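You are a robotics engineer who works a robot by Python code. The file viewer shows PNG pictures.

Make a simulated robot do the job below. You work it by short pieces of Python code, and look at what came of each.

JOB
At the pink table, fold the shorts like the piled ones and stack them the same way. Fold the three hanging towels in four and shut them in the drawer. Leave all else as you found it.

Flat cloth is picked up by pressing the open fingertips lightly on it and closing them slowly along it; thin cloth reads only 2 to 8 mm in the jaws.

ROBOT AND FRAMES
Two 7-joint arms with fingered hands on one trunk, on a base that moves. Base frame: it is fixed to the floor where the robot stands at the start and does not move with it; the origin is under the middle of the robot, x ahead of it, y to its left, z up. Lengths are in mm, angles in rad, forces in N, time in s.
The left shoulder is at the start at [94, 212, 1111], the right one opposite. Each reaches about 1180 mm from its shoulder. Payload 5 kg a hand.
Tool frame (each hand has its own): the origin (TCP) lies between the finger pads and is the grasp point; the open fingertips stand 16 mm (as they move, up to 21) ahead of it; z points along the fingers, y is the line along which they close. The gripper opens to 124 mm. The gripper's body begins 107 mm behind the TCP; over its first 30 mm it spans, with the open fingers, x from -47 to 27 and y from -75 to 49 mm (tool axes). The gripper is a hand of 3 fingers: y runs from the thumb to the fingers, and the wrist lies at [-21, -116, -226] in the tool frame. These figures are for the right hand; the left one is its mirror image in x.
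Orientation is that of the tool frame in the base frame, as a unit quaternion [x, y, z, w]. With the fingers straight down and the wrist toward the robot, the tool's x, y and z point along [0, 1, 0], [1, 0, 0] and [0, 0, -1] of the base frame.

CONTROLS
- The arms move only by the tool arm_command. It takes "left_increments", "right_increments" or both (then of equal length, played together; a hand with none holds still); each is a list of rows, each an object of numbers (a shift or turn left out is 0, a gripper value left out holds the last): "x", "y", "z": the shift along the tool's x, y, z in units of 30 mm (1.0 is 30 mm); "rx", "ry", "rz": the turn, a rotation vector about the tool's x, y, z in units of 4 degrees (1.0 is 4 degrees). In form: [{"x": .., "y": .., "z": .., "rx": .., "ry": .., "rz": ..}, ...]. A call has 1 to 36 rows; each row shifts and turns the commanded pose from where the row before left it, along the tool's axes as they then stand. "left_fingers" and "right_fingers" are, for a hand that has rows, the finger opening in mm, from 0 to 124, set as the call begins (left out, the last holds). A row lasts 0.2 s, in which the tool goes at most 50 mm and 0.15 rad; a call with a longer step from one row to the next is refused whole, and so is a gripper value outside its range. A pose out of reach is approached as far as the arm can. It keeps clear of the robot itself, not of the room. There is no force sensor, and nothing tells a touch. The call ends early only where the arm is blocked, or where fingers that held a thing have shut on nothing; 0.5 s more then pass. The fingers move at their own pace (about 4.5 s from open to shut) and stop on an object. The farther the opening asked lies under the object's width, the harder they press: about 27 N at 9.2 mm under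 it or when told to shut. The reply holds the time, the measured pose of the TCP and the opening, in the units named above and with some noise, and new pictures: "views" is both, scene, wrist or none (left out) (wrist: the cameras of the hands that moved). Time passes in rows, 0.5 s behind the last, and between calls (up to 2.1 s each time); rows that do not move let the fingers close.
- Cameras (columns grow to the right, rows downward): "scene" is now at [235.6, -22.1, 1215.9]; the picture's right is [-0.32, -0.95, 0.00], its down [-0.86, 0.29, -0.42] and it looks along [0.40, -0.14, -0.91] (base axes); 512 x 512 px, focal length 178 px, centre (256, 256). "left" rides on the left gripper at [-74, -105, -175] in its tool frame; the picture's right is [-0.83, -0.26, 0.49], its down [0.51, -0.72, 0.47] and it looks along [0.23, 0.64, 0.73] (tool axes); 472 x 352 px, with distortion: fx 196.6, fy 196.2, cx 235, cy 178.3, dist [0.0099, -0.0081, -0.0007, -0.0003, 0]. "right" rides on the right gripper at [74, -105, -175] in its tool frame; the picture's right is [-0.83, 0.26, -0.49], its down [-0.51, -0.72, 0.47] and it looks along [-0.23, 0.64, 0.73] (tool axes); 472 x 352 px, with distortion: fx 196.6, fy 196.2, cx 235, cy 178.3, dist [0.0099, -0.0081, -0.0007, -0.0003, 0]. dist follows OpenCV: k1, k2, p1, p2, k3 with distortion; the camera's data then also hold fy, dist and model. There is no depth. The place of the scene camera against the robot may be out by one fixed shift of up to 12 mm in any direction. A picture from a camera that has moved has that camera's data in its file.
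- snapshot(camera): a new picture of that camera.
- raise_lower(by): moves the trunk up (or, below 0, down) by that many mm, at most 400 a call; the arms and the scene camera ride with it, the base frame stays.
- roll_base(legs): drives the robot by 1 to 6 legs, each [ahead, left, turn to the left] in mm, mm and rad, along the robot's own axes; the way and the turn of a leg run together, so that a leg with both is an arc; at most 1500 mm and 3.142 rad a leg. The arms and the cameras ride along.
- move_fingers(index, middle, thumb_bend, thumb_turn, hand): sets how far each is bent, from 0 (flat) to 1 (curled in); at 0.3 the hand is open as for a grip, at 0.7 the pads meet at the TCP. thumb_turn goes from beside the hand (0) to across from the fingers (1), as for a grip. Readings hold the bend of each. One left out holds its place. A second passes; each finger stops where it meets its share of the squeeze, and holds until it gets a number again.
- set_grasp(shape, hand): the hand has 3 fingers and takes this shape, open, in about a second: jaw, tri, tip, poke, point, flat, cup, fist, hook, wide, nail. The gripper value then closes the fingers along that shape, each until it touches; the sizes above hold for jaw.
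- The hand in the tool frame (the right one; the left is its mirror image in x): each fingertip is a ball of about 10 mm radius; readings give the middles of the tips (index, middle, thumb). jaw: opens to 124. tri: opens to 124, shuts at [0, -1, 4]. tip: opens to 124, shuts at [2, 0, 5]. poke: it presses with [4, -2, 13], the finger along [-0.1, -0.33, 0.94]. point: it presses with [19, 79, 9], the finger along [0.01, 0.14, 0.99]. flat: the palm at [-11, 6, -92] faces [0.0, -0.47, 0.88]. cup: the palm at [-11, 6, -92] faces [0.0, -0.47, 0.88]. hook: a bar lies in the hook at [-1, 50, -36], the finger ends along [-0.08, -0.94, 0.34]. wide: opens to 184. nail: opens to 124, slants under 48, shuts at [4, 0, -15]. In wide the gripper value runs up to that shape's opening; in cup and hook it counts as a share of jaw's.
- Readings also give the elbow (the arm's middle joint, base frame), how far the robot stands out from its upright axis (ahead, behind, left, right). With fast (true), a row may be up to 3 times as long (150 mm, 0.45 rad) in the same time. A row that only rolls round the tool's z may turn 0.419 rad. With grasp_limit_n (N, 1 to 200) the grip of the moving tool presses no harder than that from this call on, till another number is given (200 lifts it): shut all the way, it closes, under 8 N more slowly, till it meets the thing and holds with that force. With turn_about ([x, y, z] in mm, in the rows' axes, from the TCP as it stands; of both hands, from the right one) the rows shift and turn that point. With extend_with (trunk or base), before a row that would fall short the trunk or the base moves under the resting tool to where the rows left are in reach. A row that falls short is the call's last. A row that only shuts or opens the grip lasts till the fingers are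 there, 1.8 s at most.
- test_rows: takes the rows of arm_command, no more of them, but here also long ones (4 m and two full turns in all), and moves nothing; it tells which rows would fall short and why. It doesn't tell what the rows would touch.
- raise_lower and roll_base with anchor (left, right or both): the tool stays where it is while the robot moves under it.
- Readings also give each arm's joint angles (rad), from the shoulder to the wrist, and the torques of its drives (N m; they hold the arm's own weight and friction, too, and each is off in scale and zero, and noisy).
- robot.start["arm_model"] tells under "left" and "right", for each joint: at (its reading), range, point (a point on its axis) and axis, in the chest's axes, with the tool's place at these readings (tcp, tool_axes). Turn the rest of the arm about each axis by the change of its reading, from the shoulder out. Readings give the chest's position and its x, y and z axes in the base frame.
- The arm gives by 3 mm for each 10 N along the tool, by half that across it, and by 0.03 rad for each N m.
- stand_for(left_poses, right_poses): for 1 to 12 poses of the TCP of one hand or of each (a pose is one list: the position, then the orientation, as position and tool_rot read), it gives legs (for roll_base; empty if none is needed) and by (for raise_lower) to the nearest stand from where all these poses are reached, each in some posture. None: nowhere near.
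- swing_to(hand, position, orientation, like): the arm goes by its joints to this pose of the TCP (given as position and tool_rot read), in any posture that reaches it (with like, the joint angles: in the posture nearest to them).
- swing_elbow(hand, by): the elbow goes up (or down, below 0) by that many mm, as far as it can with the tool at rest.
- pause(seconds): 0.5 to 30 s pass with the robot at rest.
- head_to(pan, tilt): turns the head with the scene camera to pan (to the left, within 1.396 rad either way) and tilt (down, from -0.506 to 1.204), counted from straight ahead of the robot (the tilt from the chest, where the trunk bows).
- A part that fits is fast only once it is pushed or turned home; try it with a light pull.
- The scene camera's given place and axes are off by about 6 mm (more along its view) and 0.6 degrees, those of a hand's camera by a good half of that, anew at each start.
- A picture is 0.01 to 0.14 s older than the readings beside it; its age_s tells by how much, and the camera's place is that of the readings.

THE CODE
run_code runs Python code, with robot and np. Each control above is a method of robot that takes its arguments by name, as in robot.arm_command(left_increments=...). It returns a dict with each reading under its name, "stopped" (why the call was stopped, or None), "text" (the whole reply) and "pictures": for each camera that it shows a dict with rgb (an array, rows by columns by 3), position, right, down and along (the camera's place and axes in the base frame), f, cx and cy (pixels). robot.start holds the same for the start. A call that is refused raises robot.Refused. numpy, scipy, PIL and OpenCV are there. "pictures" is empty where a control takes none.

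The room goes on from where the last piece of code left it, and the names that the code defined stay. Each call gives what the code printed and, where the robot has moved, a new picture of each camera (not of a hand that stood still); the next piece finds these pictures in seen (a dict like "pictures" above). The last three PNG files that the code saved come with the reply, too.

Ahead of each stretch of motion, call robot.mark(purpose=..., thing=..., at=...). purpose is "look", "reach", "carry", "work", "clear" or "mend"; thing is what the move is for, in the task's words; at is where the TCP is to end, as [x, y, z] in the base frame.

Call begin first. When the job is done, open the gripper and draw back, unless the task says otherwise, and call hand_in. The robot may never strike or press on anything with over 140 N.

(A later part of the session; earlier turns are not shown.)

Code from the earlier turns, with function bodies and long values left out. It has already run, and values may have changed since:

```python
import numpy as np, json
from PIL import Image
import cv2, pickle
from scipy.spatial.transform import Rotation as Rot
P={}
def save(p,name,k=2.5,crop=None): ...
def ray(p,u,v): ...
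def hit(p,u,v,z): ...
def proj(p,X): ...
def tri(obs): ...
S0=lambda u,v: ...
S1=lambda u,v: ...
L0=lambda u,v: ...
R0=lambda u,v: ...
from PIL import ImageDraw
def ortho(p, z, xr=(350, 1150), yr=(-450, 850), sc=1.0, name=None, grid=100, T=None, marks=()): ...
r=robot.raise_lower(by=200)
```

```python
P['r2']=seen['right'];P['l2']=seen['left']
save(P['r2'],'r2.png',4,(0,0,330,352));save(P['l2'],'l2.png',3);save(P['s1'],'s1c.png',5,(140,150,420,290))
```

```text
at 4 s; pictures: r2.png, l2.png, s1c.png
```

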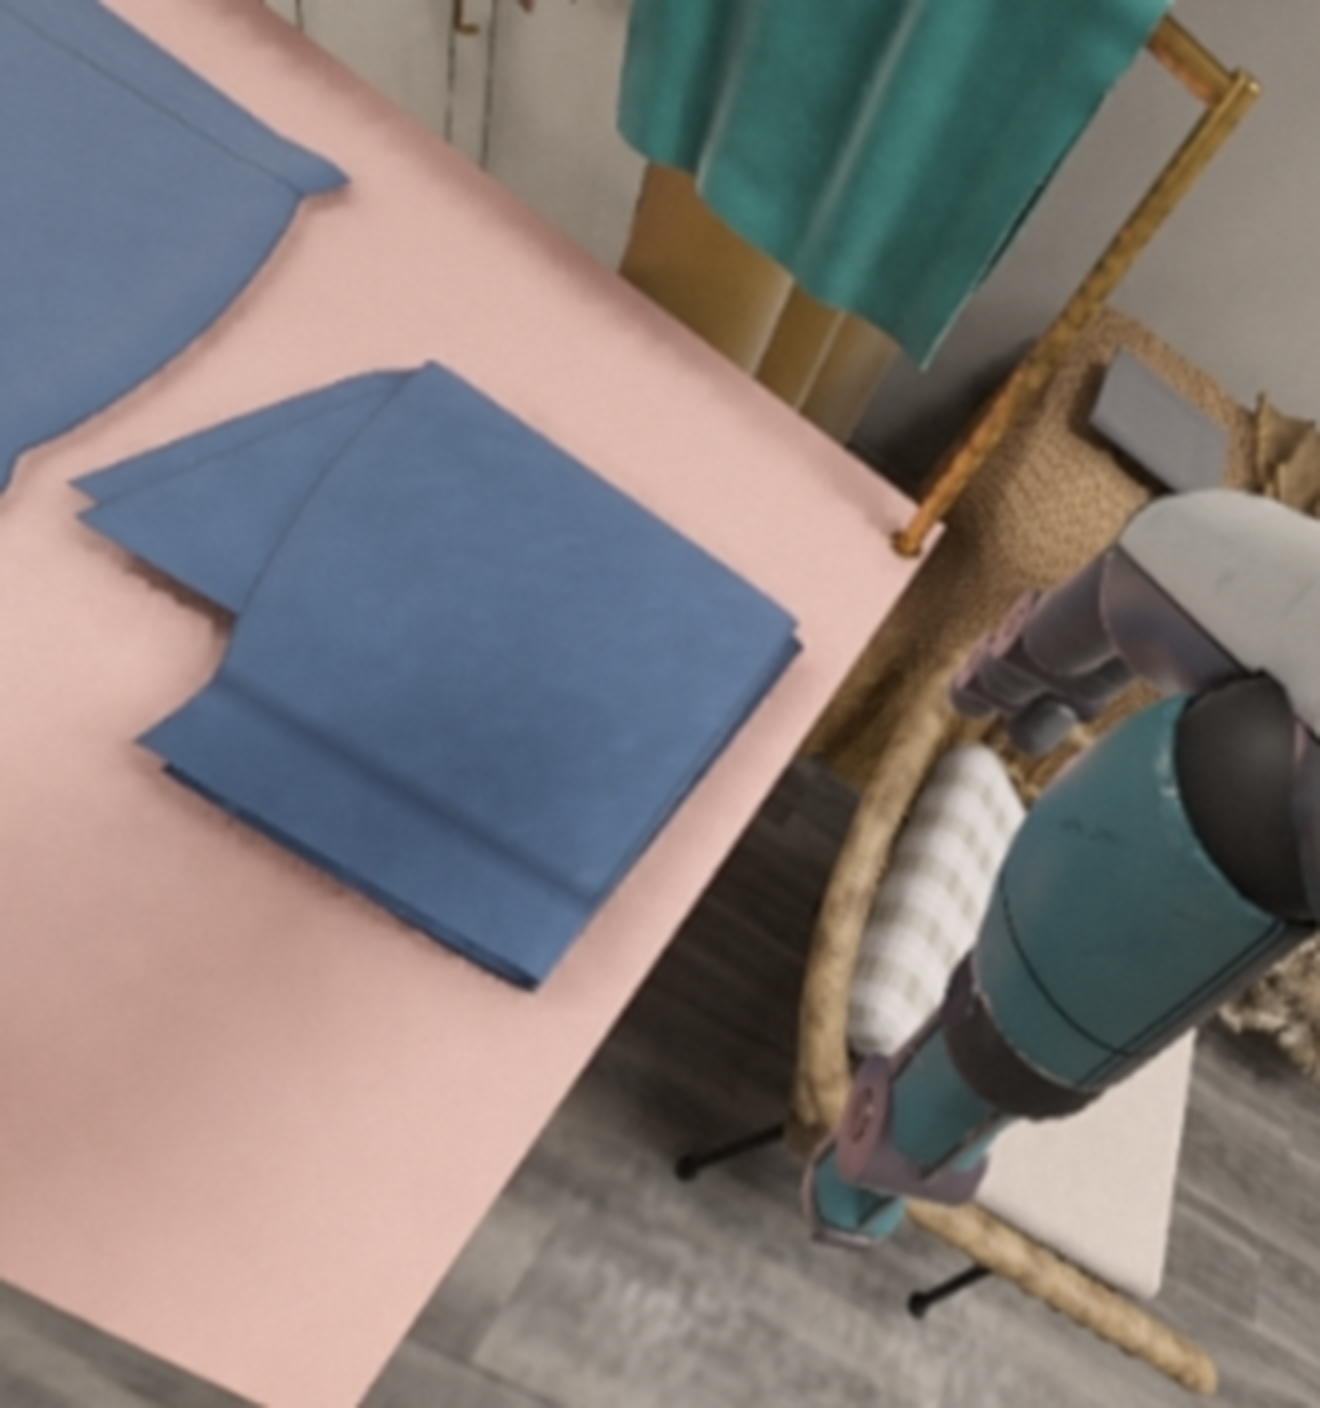

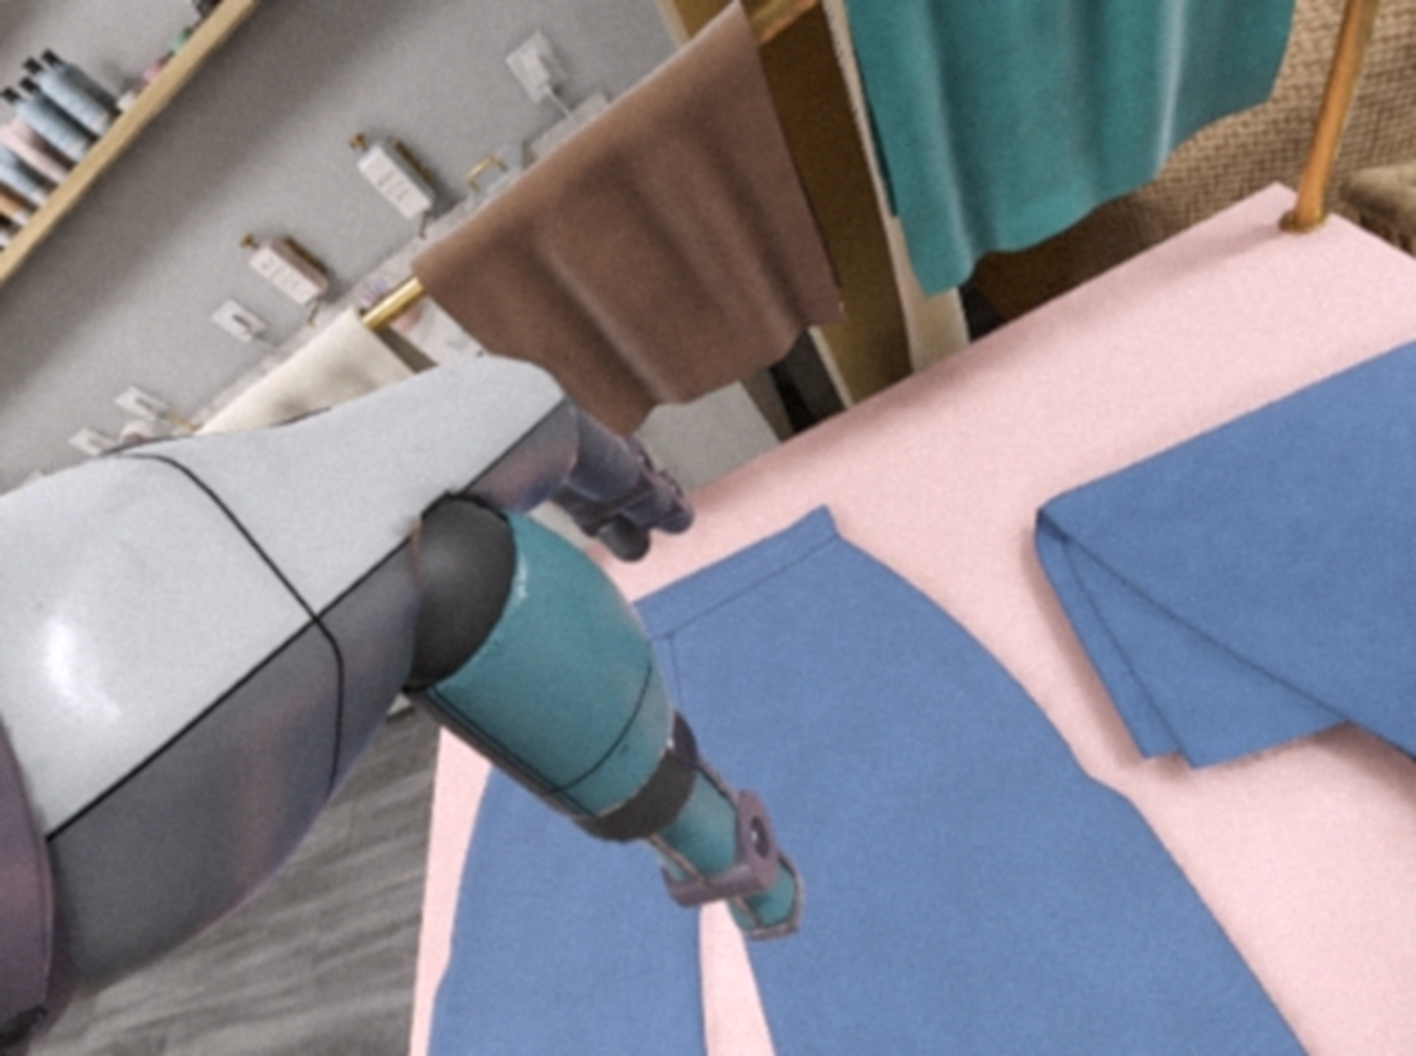

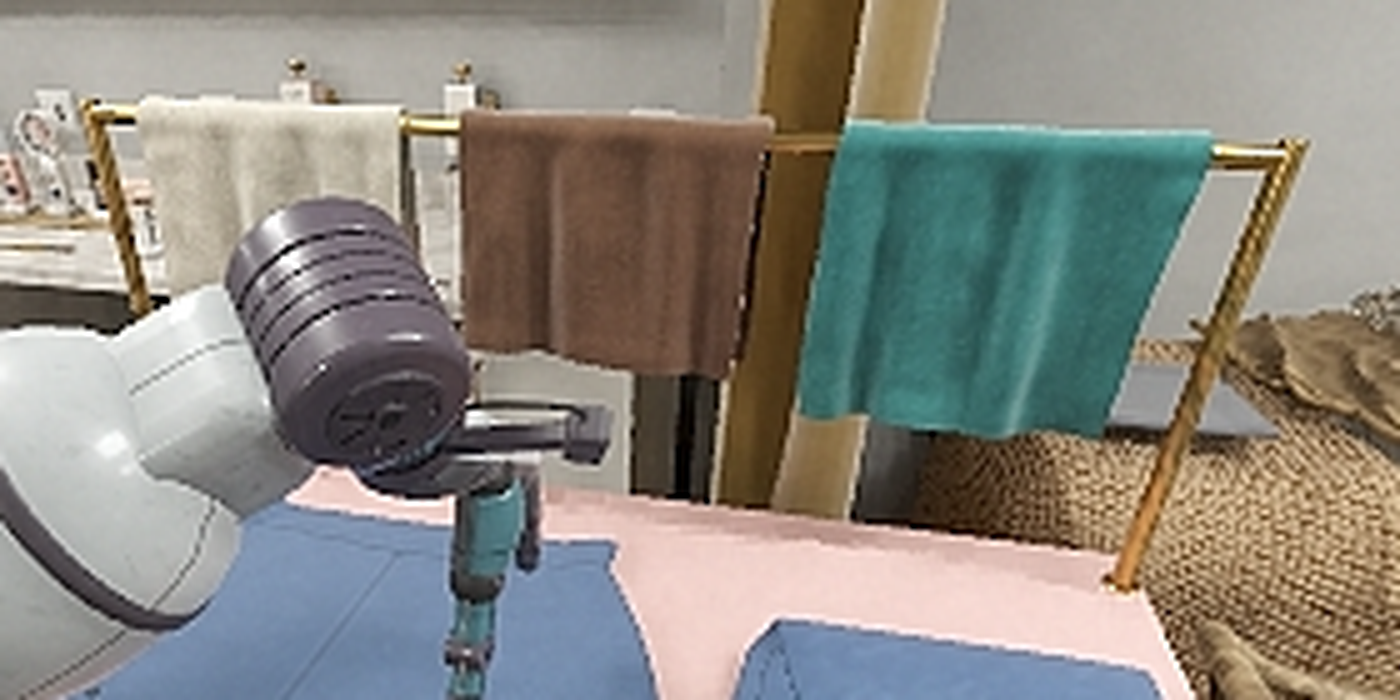

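```python
TH=np.radians(-5.4)
RT=Rot.from_euler('z',TH).as_matrix()
t2b=lambda X:np.asarray(X,float)@RT.T
b2t=lambda X:np.asarray(X,float)@RT
S2=lambda u,v:(P['s2'],u/2.5,v/2.5)
S1c=lambda u,v:(P['s1'],140+u/5,150+v/5)
L2=lambda u,v:(P['l2'],u/3-.33,v/3-.33)
R2=lambda u,v:(P['r2'],u/4-.37,v/4-.37)
def T(name,obs):
    X,e=tri(obs);print(name,X,'table:',b2t(X).round(1),e);return b2t(X)
T('waist R',[S0(638,212),L0(738,371),S1(657,646),L2(826,506),R2(349,180),S2(659,711)])
T('waist R hands',[L0(738,371),L2(826,506),R2(349,180)])
T('post base hands',[R0(785,268),L2(1304,222),R2(906,544)])
T('table far right hands',[R0(812,262),L2(1279,183),R2(945,526)])
T('post top',[R2(1247,82),S1c(1298,143),S2(922,575)])
T('pile top far right',[R0(708,299),R2(797,625),S2(870,775),S0(1127,197)])
T('pile top far left',[R0(333,0),L0(1017,322),R2(431,361),L2(1043,508)])
T('pile top near right',[S0(1236,416),R0(473,612),R2(540,980)])
T('pile waist outer',[S0(975,458),R2(135,741)])
T('pile hem corner',[L0(1268,668),R2(77,517),L2(1194,768)])
T('pile hem corner low',[L0(1183,658),R2(69,482),L2(1146,758)])
T('hem R',[S0(833,634),S1(677,924),S2(673,950)])
T('hem R inner',[S0(383,727),S1(424,859),S2(488,901)])
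T('hem L inner',[S0(260,753),S1(370,843),S2(447,889)])
T('table near right',[S0(1360,598),S1(1146,1129),S2(975,1090)])
T('teal low left',[R2(618,135),L2(926,296),S1c(800,416)])
T('teal low right',[R2(924,369),L2(1272,96),S1c(1103,436)])
T('brown top right',[L2(740,3),S1c(772,118),S2(721,556)])
T('brown top left',[L2(412,262),S1c(461,113)])
T('brown low right',[L2(842,318),S1c(728,378),L0(733,52)])
T('beige top right',[L2(356,305),S1c(403,105)])
for n,(p,u,v) in dict(hemL=S2(305,848),tabNL=S2(279,881),waistL=S0(159,266),crotch=S2(522,794),hemR=S2(673,950),hemRi=S2(488,901),hemLi=S2(447,889),tabNR=S2(975,1090)).items():
    print(n,b2t(hit(p,u,v,815)).round(0))
```

```text
waist R [987.1  90.5 816.3] table: [974.2 183.  816.3] [3.9, 1.6, 0.9, 0.9, 1.3, 1.8]
waist R hands [989.6  91.2 813.3] table: [976.6 183.9 813.3] [0.6, 0.3, 0.8]
post base hands [ 990.7 -363.2  811.9] table: [1020.5 -268.4  811.9] [2.0, 1.2, 3.1]
table far right hands [1042.6 -387.1  809.8] table: [1074.4 -287.3  809.8] [3.1, 1.6, 3.2]
post top [ 991.  -364.5 1176.3] table: [1020.9 -269.6 1176.3] [2.2, 2.3, 2.2]
pile top far right [ 830.5 -319.   840.9] table: [ 856.8 -239.4  840.9] [4.0, 1.4, 3.5, 2.1]
pile top far left [863.2 -52.2 832.5] table: [864.3  29.3 832.5] [1.0, 2.3, 2.9, 0.7]
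pile top near right [ 573.4 -299.4  835. ] table: [ 599.  -244.1  835. ] [2.0, 0.6, 2.1]
pile waist outer [ 597.  -110.5  831.6] table: [604.7 -53.8 831.6] [1.2, 1.2]
pile hem corner [669.  -17.7 825.4] table: [667.7  45.3 825.4] [4.4, 5.0, 1.0]
pile hem corner low [ 6.838e+02 -3.000e-01  8.223e+02] table: [680.8  64.1 822.3] [4.3, 5.0, 1.1]
hem R [494.5  15.8 824.7] table: [490.8  62.3 824.7] [1.9, 2.1, 1.7]
hem R inner [522.3 290.  817.9] table: [492.7 337.9 817.9] [1.0, 1.8, 0.9]
hem L inner [530.2 360.1 816.7] table: [494.  408.4 816.7] [1.4, 1.2, 0.6]
table near right [ 415.7 -325.4  808.3] table: [ 444.5 -284.8  808.3] [0.3, 0.3, 0.2]
teal low left [1019.2  -66.5  943.2] table: [1020.9   29.7  943.2] [1.6, 1.6, 1.3]
teal low right [ 981.5 -302.5  957.3] table: [1005.6 -208.8  957.3] [1.0, 0.5, 1.0]
brown top right [1022.4  -16.  1183. ] table: [1019.4   80.3 1183. ] [2.1, 1.1, 1.6]
brown top left [1097.2  246.1 1173.7] table: [1069.2  348.3 1173.7] [0.8, 0.8]
brown low right [1023.2   -1.5  971.6] table: [1018.8   94.8  971.6] [1.7, 1.6, 1.5]
beige top right [1068.6  287.9 1182.5] table: [1036.8  387.2 1182.5] [0.9, 0.9]
hemL [498. 676. 815.]
tabNL [444. 667. 815.]
waistL [1004.  590.  815.]
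crotch [684. 381. 815.]
hemR [497.  63. 815.]
hemRi [494. 340. 815.]
hemLi [495. 409. 815.]
tabNR [ 442. -282.  815.]
at 4 s; pictures: none, as the robot has not moved
```

```python
ZT=812.0
R0m=np.array([[0,1,0],[1,0,0],[0,0,-1]],float).T
def ori(yaw=0,pitch=0,roll=0):
    # table frame; yaw about vertical (+left), pitch: tips swing toward tool +y, roll: tips swing toward tool +x
    return Rot.from_euler('z',yaw,degrees=True)*Rot.from_matrix(R0m)*Rot.from_euler('x',-pitch,degrees=True)*Rot.from_euler('y',roll,degrees=True)
RTr=Rot.from_matrix(RT)
last={}
def upd(r):
    global last
    last=r; return r
upd(r)
def meas(h,r=None):
    r=r or last
    return b2t(r[h+'_position']),RTr.inv()*Rot.from_quat(r[h+'_tool_rot'])
def rows_from(start,poses):
    p,R=start;rows=[]
    for q,S in poses:
        d=R.inv().apply(np.asarray(q,float)-p)/30; w=np.degrees((R.inv()*S).as_rotvec())/4
        rows.append(dict(x=float(d[0]),y=float(d[1]),z=float(d[2]),rx=float(w[0]),ry=float(w[1]),rz=float(w[2])))
        p,R=np.asarray(q,float),S
    return rows
def emul(pose,base):
    # pose in table frame as if the base stood at base=(a,b,heading in table frame)
    bx,by,bh=last['robot x, y, heading']
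    cur=b2t([bx,by,0]);ch=bh-TH
    D=Rot.from_euler('z',ch-base[2])
    return D.apply(np.asarray(pose[0],float)-[base[0],base[1],0])+cur, D*pose[1]
Rr=[((945,200,830),ori(70)),((945,250,950),ori(70)),((945,376,1000),ori(70)),((945,500,950),ori(70)),((945,555,840),ori(70))]
Ll=[((525,80,830),ori(-70)),((525,165,1030),ori(-70)),((525,376,1110),ori(-70)),((525,590,1030),ori(-70)),((525,675,840),ori(-70))]
for base in [(100,250,0),(150,280,0)]:
    rr=rows_from(meas('right'),[emul(p,base) for p in Rr]);ll=rows_from(meas('left'),[emul(p,base) for p in Ll])
    t=robot.test_rows(left_increments=ll,right_increments=rr);print(base,t['text'])
print(b2t(hit(P['s0'],238,385,100)),b2t(hit(P['s0'],290,365,100)))
```

```text
(100, 250, 0) right hand would fall short: row 1, 2, 3, 4, 5 (row 1: joint 1, 2 at its end (1 is at the shoulder); short by 77.0 mm and 0.192 rad; the last pose is in reach with the trunk moved by -100.0 mm; with extend_with the robot looks for a place from which the rows are in reach)
left fingertips at the last pose, as now bent (base frame): [[436.0, 360.0, 839.0], [460.0, 368.0, 838.0], [395.0, 497.0, 841.0]]
right fingertips at the last pose, as now bent (base frame): [[858.0, 380.0, 838.0], [882.0, 372.0, 837.0], [818.0, 242.0, 840.0]]
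(150, 280, 0) left hand would fall short: row 3, 4, 5 (row 3: joint 4 at its end (1 is at the shoulder); short by 193.0 mm and 0.0 rad; another posture of the arm reaches the last pose; with extend_with the robot looks for a place from which the rows are in reach)
right hand would fall short: row 1, 2, 3, 4, 5 (row 1: joint 1, 2 at its end (1 is at the shoulder); short by 33.0 mm and 0.087 rad; the last pose is in reach with the trunk moved by -100.0 mm; with extend_with the robot looks for a place from which the rows are in reach)
left fingertips at the last pose, as now bent (base frame): [[386.0, 330.0, 839.0], [410.0, 338.0, 838.0], [345.0, 467.0, 841.0]]
right fingertips at the last pose, as now bent (base frame): [[808.0, 350.0, 838.0], [832.0, 342.0, 837.0], [768.0, 212.0, 840.0]]
[ 47.80738374 141.44460214 100.        ] [  69.41543097 -147.83240923  100.        ]
at 4 s; pictures: scene
```

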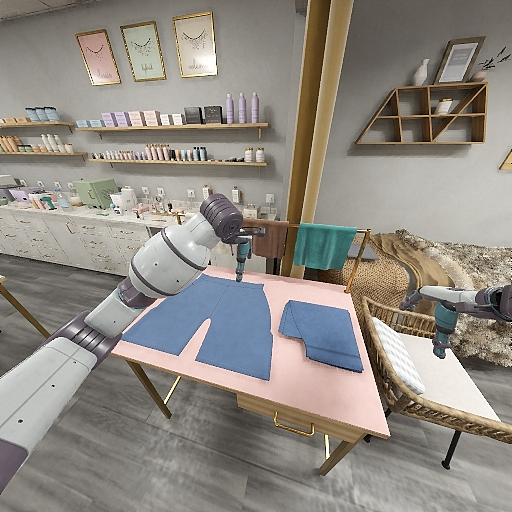

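```python
AM=robot.start['arm_model']
def fk(h,q):
    m=AM[h];R=np.eye(3);t=np.zeros(3);pts=[];axs=[]
    for i in range(7):
        a=np.array(m['axis'][i]);a=a/np.linalg.norm(a);p=np.array(m['point'][i])
        pts.append(R@p+t);axs.append(R@a)
        Ri=Rot.from_rotvec(a*(q[i]-m['at'][i])).as_matrix()
        t=R@(p-Ri@p)+t;R=R@Ri
    return R@np.array(m['tcp'])+t,R@Rot.from_matrix(np.array(m['tool_axes']).T).as_matrix(),np.array(pts),np.array(axs)
def chest_now(r=None):
    r=r or last
    return b2t(r['chest position']),RT.T@np.array(r['chest axes']).T
def chest_at(base,z=1320):
    f=(z-1122)/198.;pit=np.radians(34.96+f*(19.55-34.96));x=80.8+f*(34.1-80.8)
    Rz=Rot.from_euler('z',base[2]).as_matrix()
    return np.array([base[0],base[1],0])+Rz@[x,-3,z],Rz@Rot.from_euler('y',pit).as_matrix()
def ik(h,pose,q0,ch,it=60,center=0.0):
    c,C=ch;pt=C.T@(np.asarray(pose[0],float)-c);Rt=C.T@pose[1].as_matrix()
    lim=np.array(AM[h]['range']);q=np.array(q0,float);mid=lim.mean(1);half=(lim[:,1]-lim[:,0])/2
    for k in range(it):
        p,R,pts,axs=fk(h,q)
        e=np.r_[(pt-p)/300,Rot.from_matrix(Rt@R.T).as_rotvec()]
        if np.linalg.norm(e)<1e-4 and (center==0 or k>it//2):break
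        J=np.vstack([np.cross(axs,p-pts).T/300,axs.T])
        Jp=J.T@np.linalg.inv(J@J.T+1e-3*np.eye(6))
        dq=Jp@e
        if center and k<it//2: dq+=(np.eye(7)-Jp@J)@(-center*((q-mid)/half)**3)
        dq*=min(1,0.3/max(1e-9,np.abs(dq).max()))
        q=np.clip(q+dq,lim[:,0]+.02,lim[:,1]-.02)
    p,R,pts,axs=fk(h,q)
    return q,np.linalg.norm(pt-p),(pts@C.T+c)
for h in('left','right'):
    p,R,pts,_=fk(h,last[h+'_joint angles']);c,C=chest_now();print(h,(C@p+c).round(1),meas(h)[0].round(1))
np.set_printoptions(precision=2,suppress=True,linewidth=160)
for base,z in [((100,250,0),1320),((60,250,0.15),1260)]:
    print(base,z)
    for h,L in(('right',Rr),('left',Ll)):
        q=np.array([1.2,0.7,-0.6,1.8,0.5,-1.2,0.7])
        for pose in L:
            q,e,pts=ik(h,pose,q,chest_at(base,z),center=0.3)
            print(h,pose[0],q,round(e,1),'elbow',pts[3].round(0),'wrist',pts[5].round(0))
```

```text
left [ 709.5  215.5 1115.2] [ 709.1  215.1 1115.1]
right [ 619.1 -322.3 1061.2] [ 619.2 -322.3 1061.4]
(100, 250, 0) 1320
right (945, 200, 830) [ 1.28  0.39 -0.94  1.13  1.34 -1.11 -0.78] 0.0 elbow [ 532. -120. 1063.] wrist [ 925.   84. 1056.]
right (945, 250, 950) [ 1.43  0.39 -1.01  1.24  1.37 -1.19 -0.58] 0.0 elbow [ 565. -117. 1119.] wrist [ 925.  134. 1176.]
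right (945, 376, 1000) [ 1.54  0.21 -1.08  1.16  1.33 -1.18 -0.44] 0.0 elbow [ 601.  -33. 1156.] wrist [ 925.  260. 1226.]
right (945, 500, 950) [ 1.53 -0.03 -1.11  0.91  1.25 -1.09 -0.46] 0.0 elbow [ 601.   83. 1149.] wrist [ 925.  384. 1176.]
right (945, 555, 840) [ 1.45 -0.24 -1.03  0.54  1.19 -0.95 -0.67] 0.0 elbow [ 571.  180. 1128.] wrist [ 925.  439. 1066.]
left (525, 80, 830) [ 1.02  0.43 -1.31  2.13  0.63 -1.2   0.27] 0.0 elbow [442. 626. 969.] wrist [ 505.  196. 1056.]
left (525, 165, 1030) [ 1.5   0.63 -1.32  2.41  1.04 -1.24  0.5 ] 0.0 elbow [ 529.  713. 1159.] wrist [ 505.  281. 1256.]
left (525, 376, 1110) [ 1.44  1.2  -0.99  2.49  1.56 -1.14  0.05] 9.6 elbow [ 343.  893. 1239.] wrist [ 513.  495. 1335.]
left (525, 590, 1030) [ 1.1   1.72 -0.97  2.32  1.96 -0.84 -0.8 ] 0.0 elbow [ 141.  936. 1356.] wrist [ 505.  706. 1255.]
left (525, 675, 840) [ 0.74  1.63 -1.03  2.04  2.06 -0.61 -1.26] 0.0 elbow [ 171.  938. 1317.] wrist [ 505.  791. 1065.]
(60, 250, 0.15) 1260
right (945, 200, 830) [ 1.37  0.58 -0.87  1.23  1.38 -1.16 -0.7 ] 0.0 elbow [ 541. -135. 1029.] wrist [ 925.   84. 1056.]
right (945, 250, 950) [ 1.54  0.56 -0.94  1.3   1.41 -1.24 -0.53] 0.0 elbow [ 575. -123. 1088.] wrist [ 925.  134. 1176.]
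right (945, 376, 1000) [ 1.66  0.38 -1.01  1.21  1.36 -1.25 -0.4 ] 0.0 elbow [ 612.  -35. 1121.] wrist [ 925.  260. 1226.]
right (945, 500, 950) [ 1.65  0.15 -1.04  1.    1.26 -1.16 -0.39] 0.0 elbow [ 616.   74. 1110.] wrist [ 925.  384. 1176.]
right (945, 555, 840) [ 1.57 -0.01 -1.01  0.76  1.19 -1.03 -0.52] 0.0 elbow [ 591.  148. 1073.] wrist [ 925.  439. 1066.]
left (525, 80, 830) [ 1.32  0.29 -1.4   2.08  0.8  -1.2   0.29] 0.0 elbow [445. 625. 965.] wrist [ 505.  196. 1056.]
left (525, 165, 1030) [ 1.74  0.46 -1.32  2.28  1.23 -1.22  0.42] 0.0 elbow [ 494.  712. 1151.] wrist [ 505.  281. 1256.]
left (525, 376, 1110) [ 1.72  0.94 -1.03  2.36  1.67 -1.26  0.02] 0.0 elbow [ 338.  874. 1186.] wrist [ 505.  492. 1336.]
left (525, 590, 1030) [ 1.28  1.36 -0.78  2.22  1.88 -1.18 -0.62] 0.0 elbow [ 135.  940. 1190.] wrist [ 505.  706. 1255.]
left (525, 675, 840) [ 0.79  1.36 -0.66  2.01  1.81 -1.   -1.01] 0.0 elbow [  95.  935. 1149.] wrist [ 505.  791. 1065.]
at 4 s; pictures: none, as the robot has not moved
```

```python
def base_now():
    bx,by,bh=last['robot x, y, heading'];c=b2t([bx,by,0]);return np.array([c[0],c[1],bh-TH])
def leg_to(a,b,hd):
    c=base_now();dth=hd-c[2];d=Rot.from_euler('z',-(c[2]+dth/2)).apply([a-c[0],b-c[1],0])
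    k=1 if abs(dth)<1e-6 else (dth/2)/np.sin(dth/2)
    return [float(d[0]*k),float(d[1]*k),float(dth)]
def mark(purpose,thing,at): robot.mark(purpose=purpose,thing=thing,at=[float(x) for x in t2b(at)])
def brief(r=None):
    r=r or last
    print('t',r['t'],'stopped',r['stopped'],'base',base_now(),'chest',b2t(r['chest position']))
    for h in('left','right'):
        p,R=meas(h,r);print(h,p.round(1),'z',R.apply([0,0,1]),'y',R.apply([0,1,0]),'w',r[h+'_width'],'q',np.array(r[h+'_joint angles']),'elb',b2t(r[h+'_elbow']).round(0))
for base,z in [((80,240,0.2),1320)]:
    for h,L in(('right',Rr),('left',Ll)):
        q=np.array([1.2,0.7,-0.6,1.8,0.5,-1.2,0.7])
        for pose in L:
            q,e,pts=ik(h,pose,q,chest_at(base,z),center=0.3)
            print(h,pose[0],q,round(e,1),'elbow',pts[3].round(0),'wrist',pts[5].round(0))
mark('reach','shorts',(780,520,1115))
upd(robot.roll_base(legs=[leg_to(80,240,0.2)]))
upd(robot.head_to(pan=-0.1,tilt=0.85))
brief()
P['s3']=last['pictures']['scene'];save(P['s3'],'s3.png')
def tv(p,z=ZT,name='tv.png',xr=(380,1120),yr=(-330,780),sc=1.2,marks=(),grid=100): return ortho(p,z,xr,yr,sc,name,grid,T=t2b,marks=marks)
tv(P['s3'],ZT+3)
```

```text
right (945, 200, 830) [ 1.2   0.6  -0.84  1.22  1.35 -1.09 -0.72] 0.0 elbow [ 543. -139. 1063.] wrist [ 925.   84. 1056.]
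right (945, 250, 950) [ 1.36  0.61 -0.91  1.33  1.37 -1.18 -0.53] 0.0 elbow [ 577. -133. 1117.] wrist [ 925.  134. 1176.]
right (945, 376, 1000) [ 1.49  0.43 -1.    1.25  1.31 -1.18 -0.39] 0.0 elbow [ 616.  -48. 1148.] wrist [ 925.  260. 1226.]
right (945, 500, 950) [ 1.49  0.2  -1.03  1.02  1.22 -1.1  -0.39] 0.0 elbow [ 620.   66. 1136.] wrist [ 925.  384. 1176.]
right (945, 555, 840) [ 1.42  0.01 -0.99  0.73  1.15 -0.96 -0.55] 0.0 elbow [ 593.  149. 1105.] wrist [ 925.  439. 1066.]
left (525, 80, 830) [ 1.09  0.28 -1.38  2.01  0.73 -1.17  0.15] 0.0 elbow [390. 616. 975.] wrist [ 505.  196. 1056.]
left (525, 165, 1030) [ 1.55  0.45 -1.37  2.27  1.12 -1.19  0.35] 0.0 elbow [ 466.  712. 1161.] wrist [ 505.  281. 1256.]
left (525, 376, 1110) [ 1.55  0.93 -1.1   2.36  1.57 -1.2  -0.05] 0.0 elbow [ 309.  871. 1218.] wrist [ 505.  492. 1336.]
left (525, 590, 1030) [ 1.14  1.31 -0.84  2.18  1.8  -1.13 -0.7 ] 0.0 elbow [ 122.  926. 1225.] wrist [ 505.  706. 1255.]
left (525, 675, 840) [ 0.69  1.24 -0.68  1.92  1.73 -1.02 -1.08] 0.0 elbow [  88.  908. 1156.] wrist [ 505.  791. 1065.]
t 8.6 stopped None base [ 88.17 232.93   0.19] chest [ 116.95  239.87 1320.  ]
left [ 771.6  516.1 1117.4] z [ 0.01 -0.   -1.  ] y [0.98 0.18 0.01] w 123.8 q [ 1.26  0.6  -0.65  1.99  0.66 -1.78  0.78] elb [ 383.  762. 1090.]
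right [ 734.1  -27.  1063. ] z [ 0.  0. -1.] y [0.98 0.19 0.  ] w 123.8 q [-0.08  1.91  0.2   2.25  1.03 -0.8   1.14] elb [ 359. -387. 1450.]
at 9 s; pictures: scene, right, left, s3.png, tv.png
```

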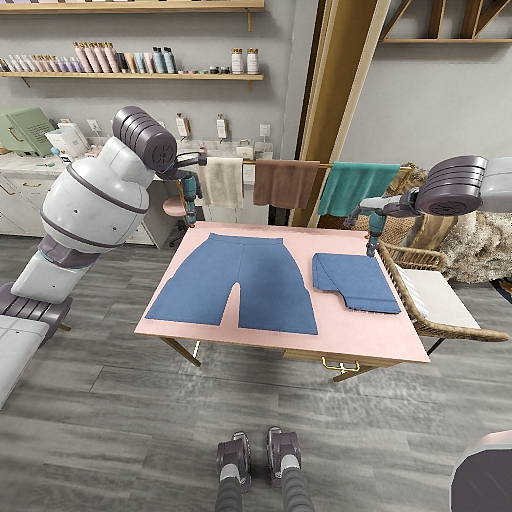

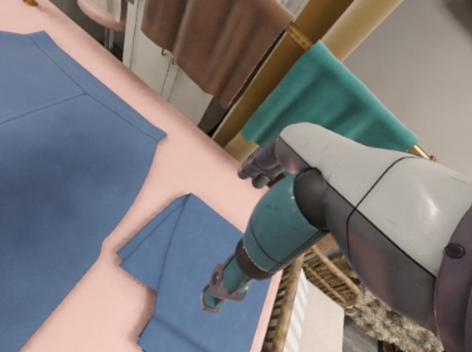

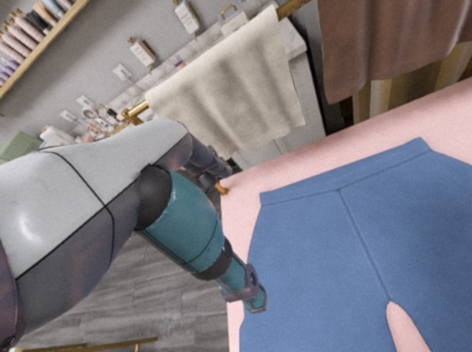

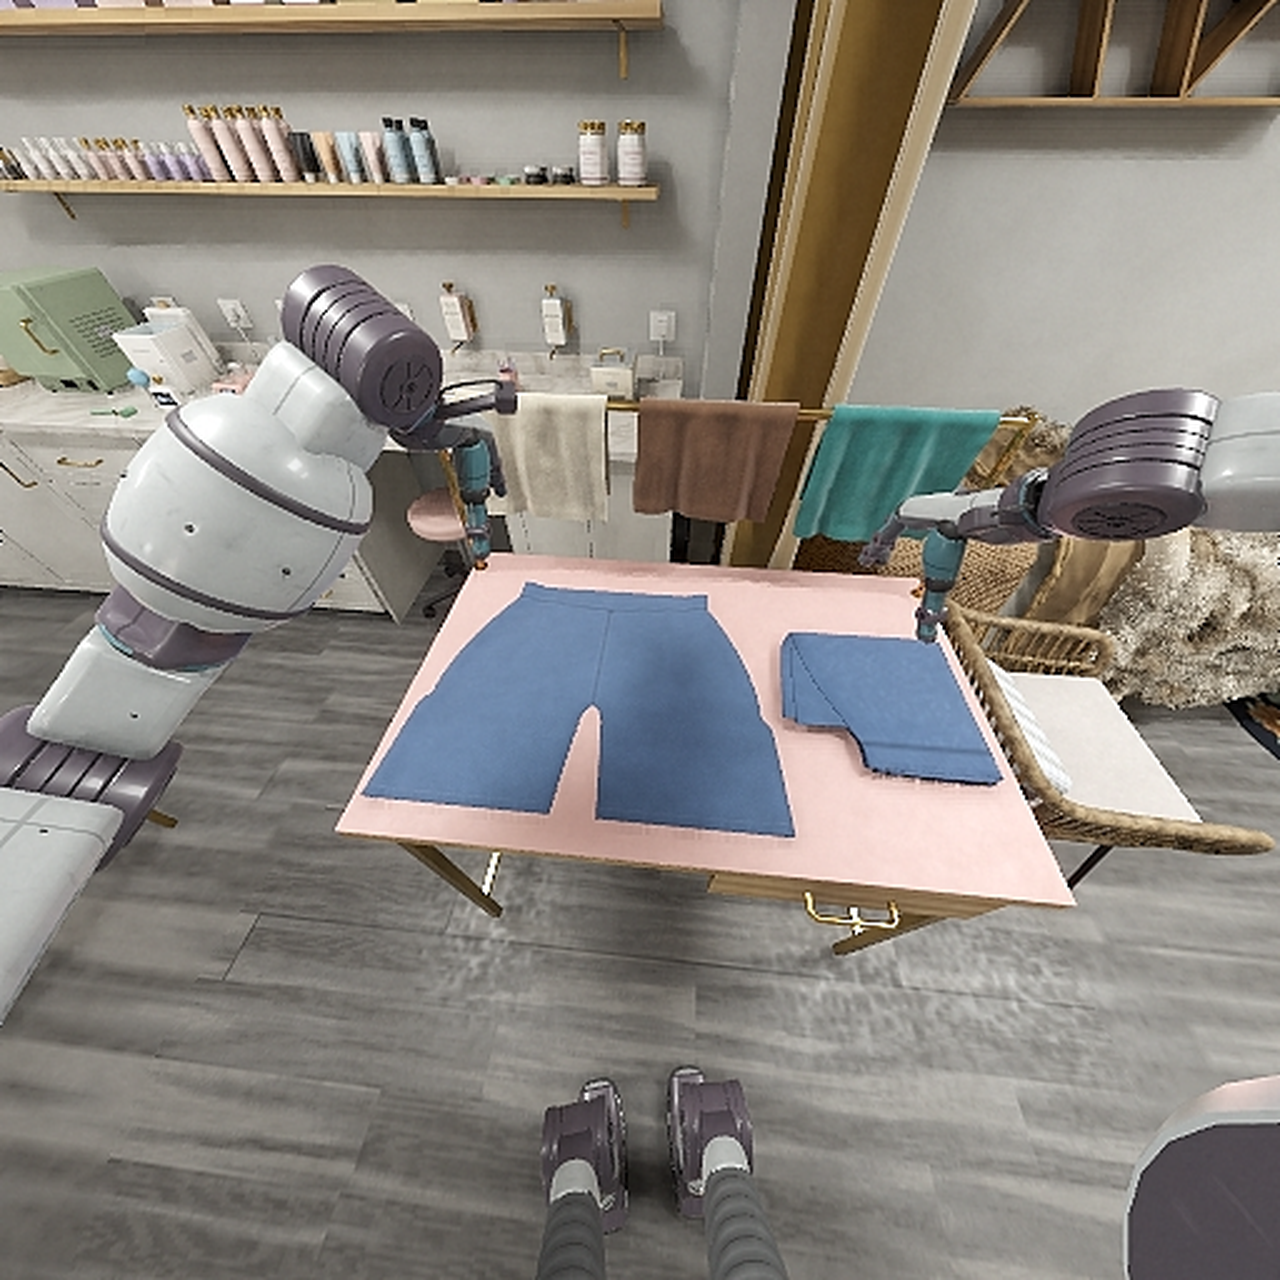

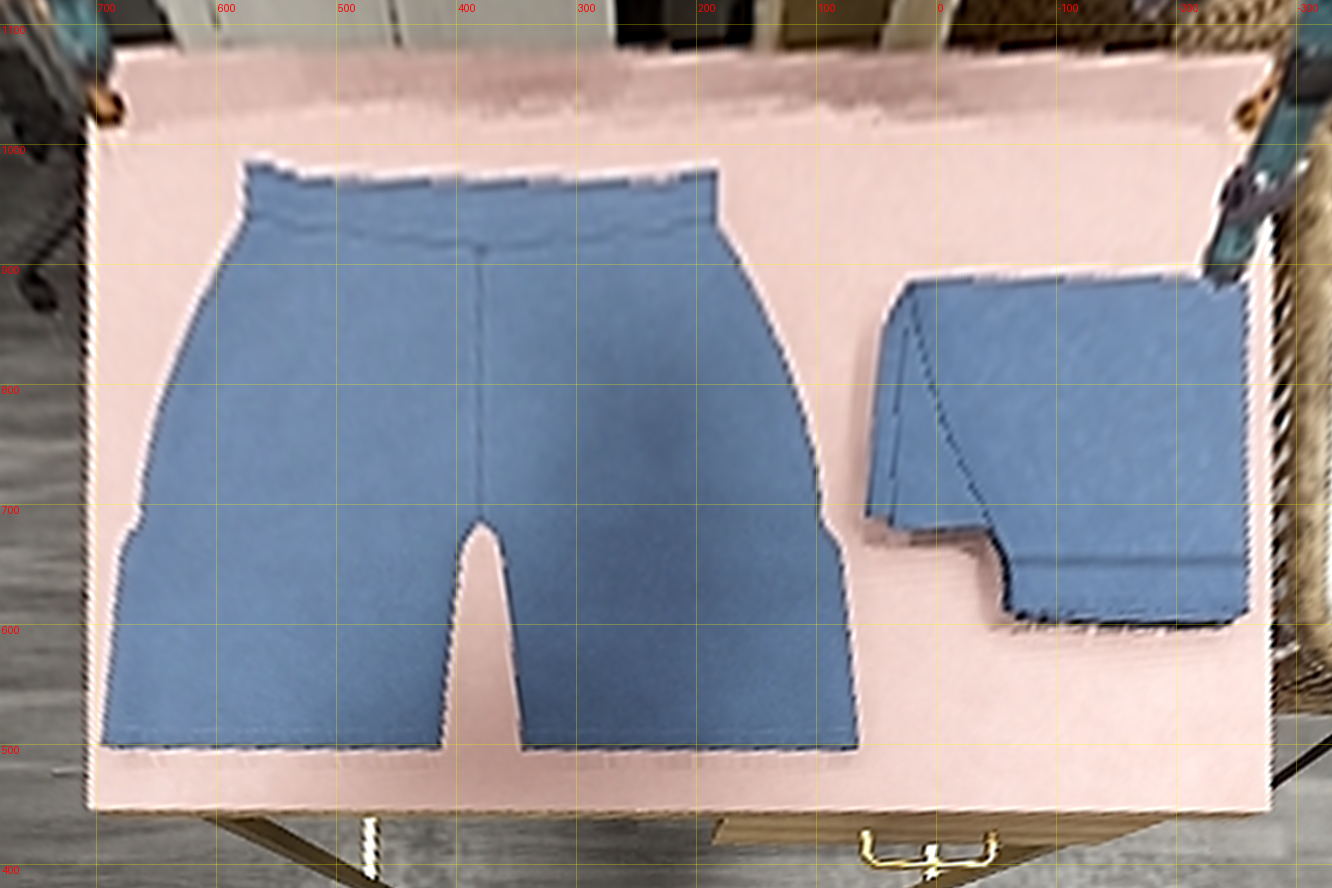

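```python
P['r3']=seen['right'];P['l3']=seen['left']
tv(P['r3'],ZT+2,'a.png');tv(P['l3'],ZT+2,'b.png');save(P['l3'],'c.png',3)
```

```text
at 9 s; pictures: a.png, b.png, c.png
```

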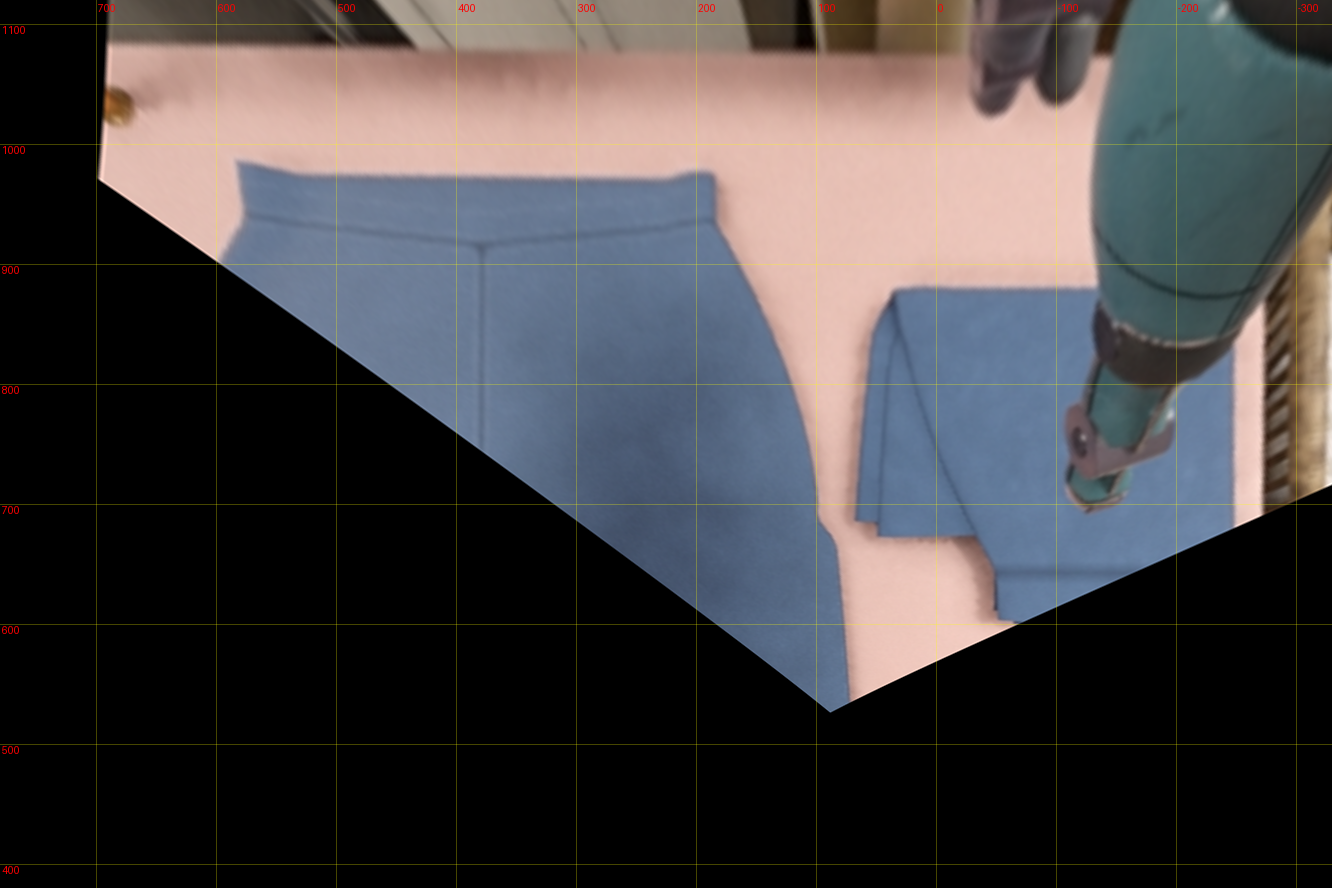

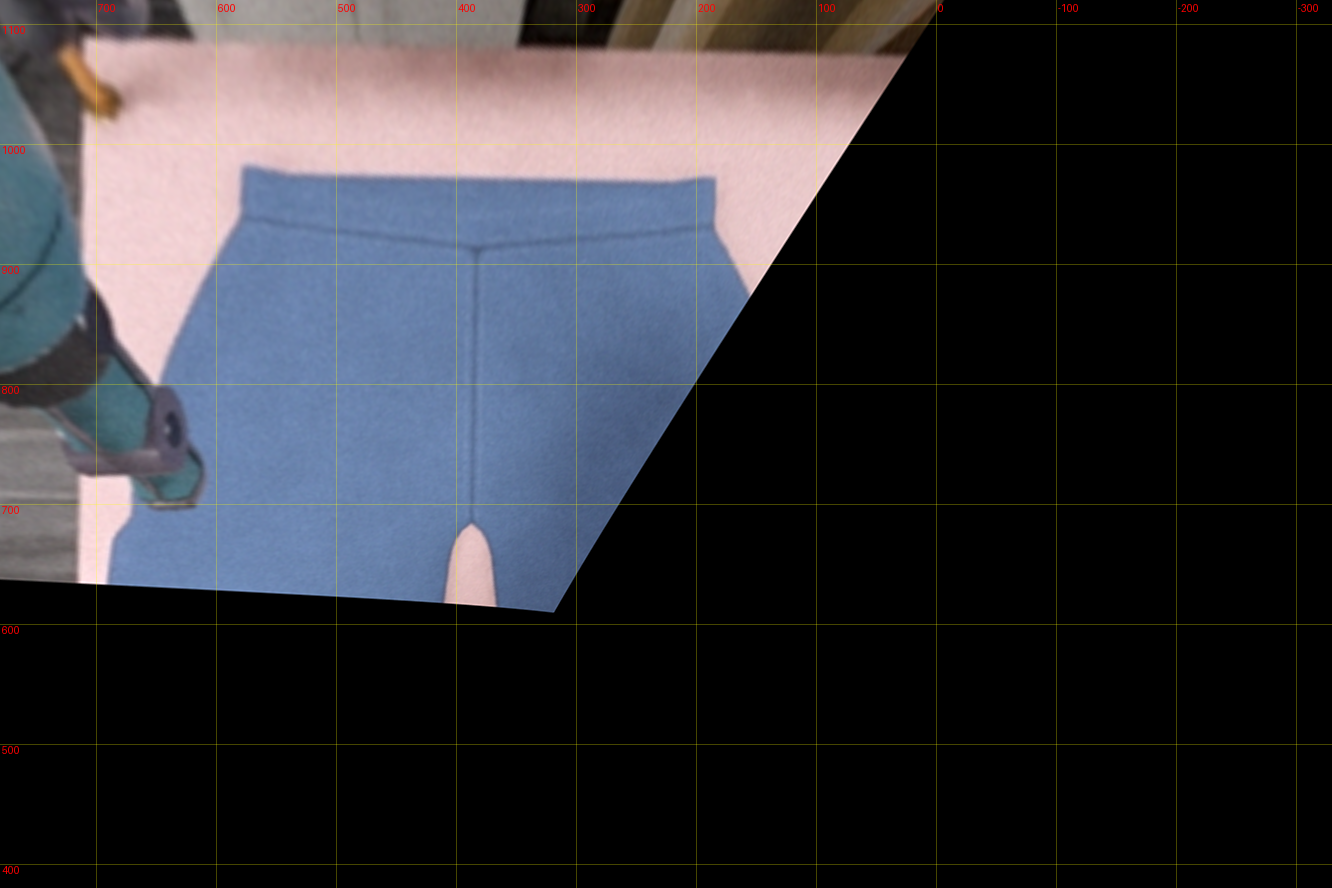

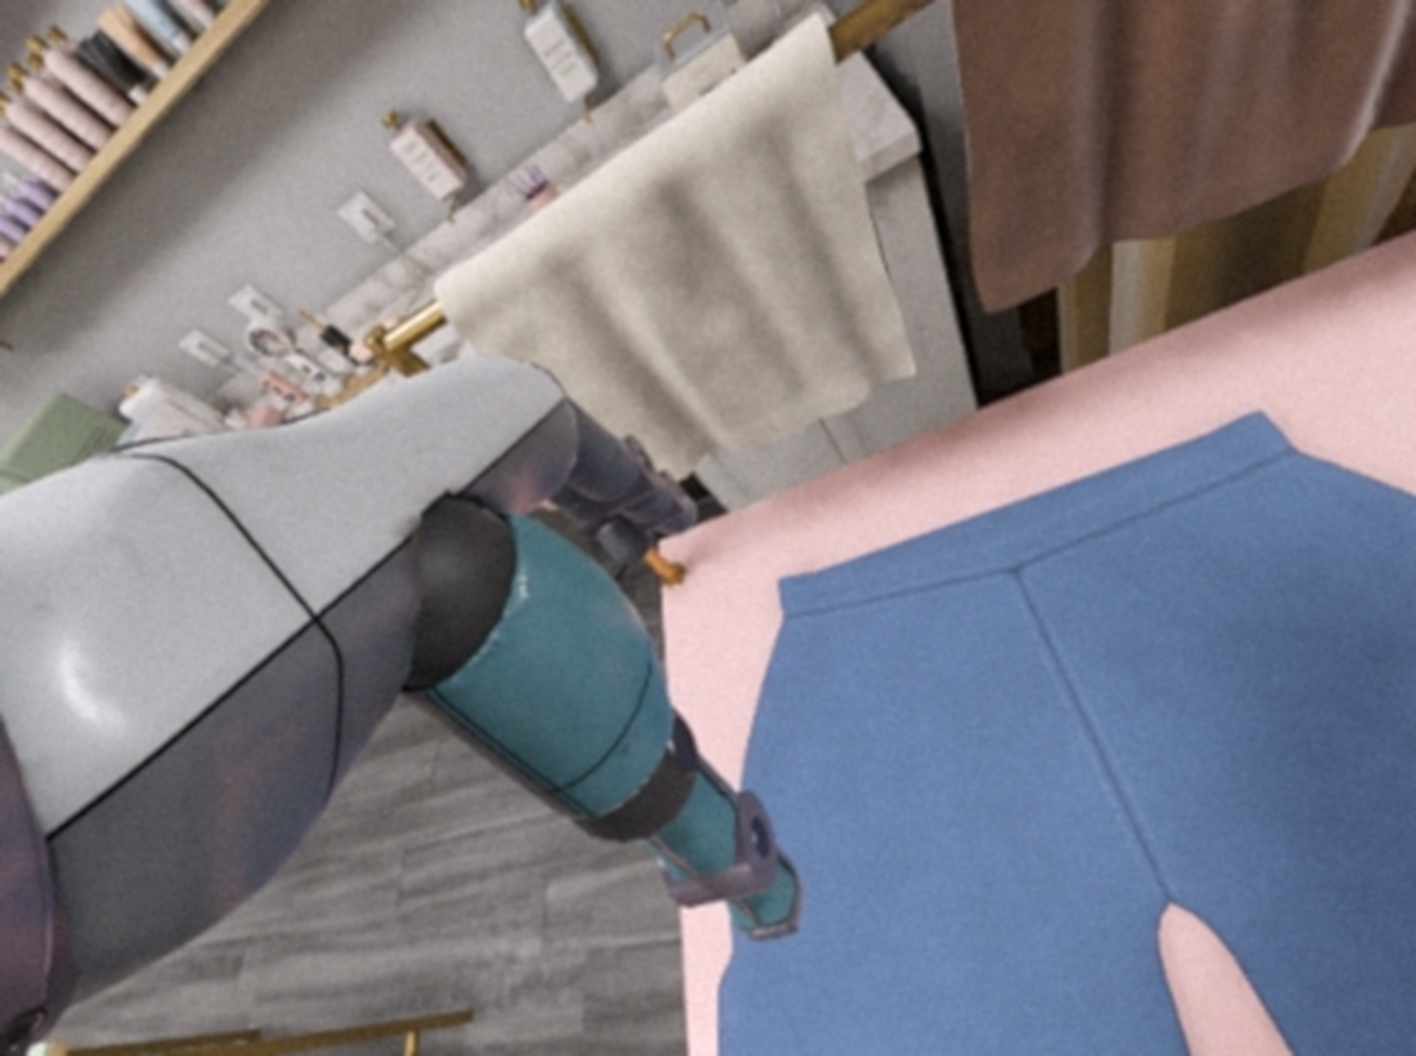

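```python
from scipy.interpolate import CubicSpline, PchipInterpolator
from scipy.spatial.transform import RotationSpline, Slerp
ch=chest_now()
qR,e,pts=ik('right',((860,150,980),ori(45)),[1.3,0.6,-0.9,1.4,1.2,-1.2,-0.3],ch,center=0.3);print(qR,e,pts[3])
q0=np.array(last['right_joint angles'])
for f in np.linspace(0,1,7):
    p,R,pts,_=fk('right',q0+(qR-q0)*f);print((ch[1]@p+ch[0]).round(0),(ch[1]@pts[3]+ch[0]).round(0))
def tilt(R,axis,deg):
    # lean the hand's body toward the horizontal direction 'axis' (table frame)
    d=np.array([axis[0],axis[1],0.]);d/=np.linalg.norm(d)
    return Rot.from_rotvec(np.cross([0,0,1],d)*np.radians(deg))*R
for h,L in(('right',[((947,214,833),ori(45)),((945,376,960),tilt(ori(45),(0,1),15)),((947,535,840),tilt(ori(45),(0,1),25)),((947,535,840),tilt(ori(45),(0,1),35))]),
           ('left',[((529,96,833),ori(-45)),((529,376,1080),tilt(ori(-45),(0,1),15)),((529,655,840),tilt(ori(-45),(0,1),40))])):
    q=np.array([1.2,0.7,-0.6,1.8,0.5,-1.2,0.7])
    for pose in L:
        q,e,pts=ik(h,pose,q,ch,center=0.3)
        print(h,pose[0],q,round(e,1),'elbow',pts[3].round(0),'wrist',pts[5].round(0))
```

```text
[ 1.27  0.93 -0.94  1.8   1.14 -1.1   0.15] 1.777332166792494e-05 [ 500.76 -274.02 1143.96]
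[ 734.  -27. 1063.] [ 359. -386. 1450.]
[ 753.  -95. 1055.] [ 316. -417. 1388.]
[ 766. -120. 1027.] [ 301. -427. 1313.]
[ 784. -100.  992.] [ 318. -417. 1239.]
[809. -40. 967.] [ 362. -386. 1179.]
[837.  49. 962.] [ 427. -337. 1145.]
[860. 150. 980.] [ 501. -274. 1144.]
right (947, 214, 833) [ 1.18  0.63 -0.91  1.39  1.01 -0.97 -0.06] 0.0 elbow [ 533. -158. 1059.] wrist [ 880.  117. 1058.]
right (945, 376, 960) [ 1.55  0.37 -1.2   1.31  0.9  -1.29  0.22] 0.0 elbow [ 627.  -22. 1162.] wrist [ 878.  341. 1203.]
right (947, 535, 840) [ 1.51 -0.14 -1.2   0.63  0.66 -1.19  0.1 ] 0.0 elbow [ 586.  216. 1142.] wrist [ 880.  542. 1085.]
right (947, 535, 840) [ 1.59 -0.38 -1.07  0.16  0.5  -1.14 -0.06] 6.1 elbow [ 544.  318. 1191.] wrist [ 883.  580. 1080.]
left (529, 96, 833) [ 0.98  0.29 -1.35  2.11  0.38 -1.35  0.58] 0.0 elbow [358. 608. 943.] wrist [ 462.  193. 1058.]
left (529, 376, 1080) [ 1.22  1.06 -0.92  2.46  1.29 -0.99  0.37] 0.0 elbow [ 227.  888. 1165.] wrist [ 462.  528. 1273.]
left (529, 655, 840) [ 0.23  0.78  0.06  1.68  1.98 -1.28 -0.95] 0.0 elbow [ 29. 781. 971.] wrist [462. 874. 950.]
at 9 s; pictures: none, as the robot has not moved
```

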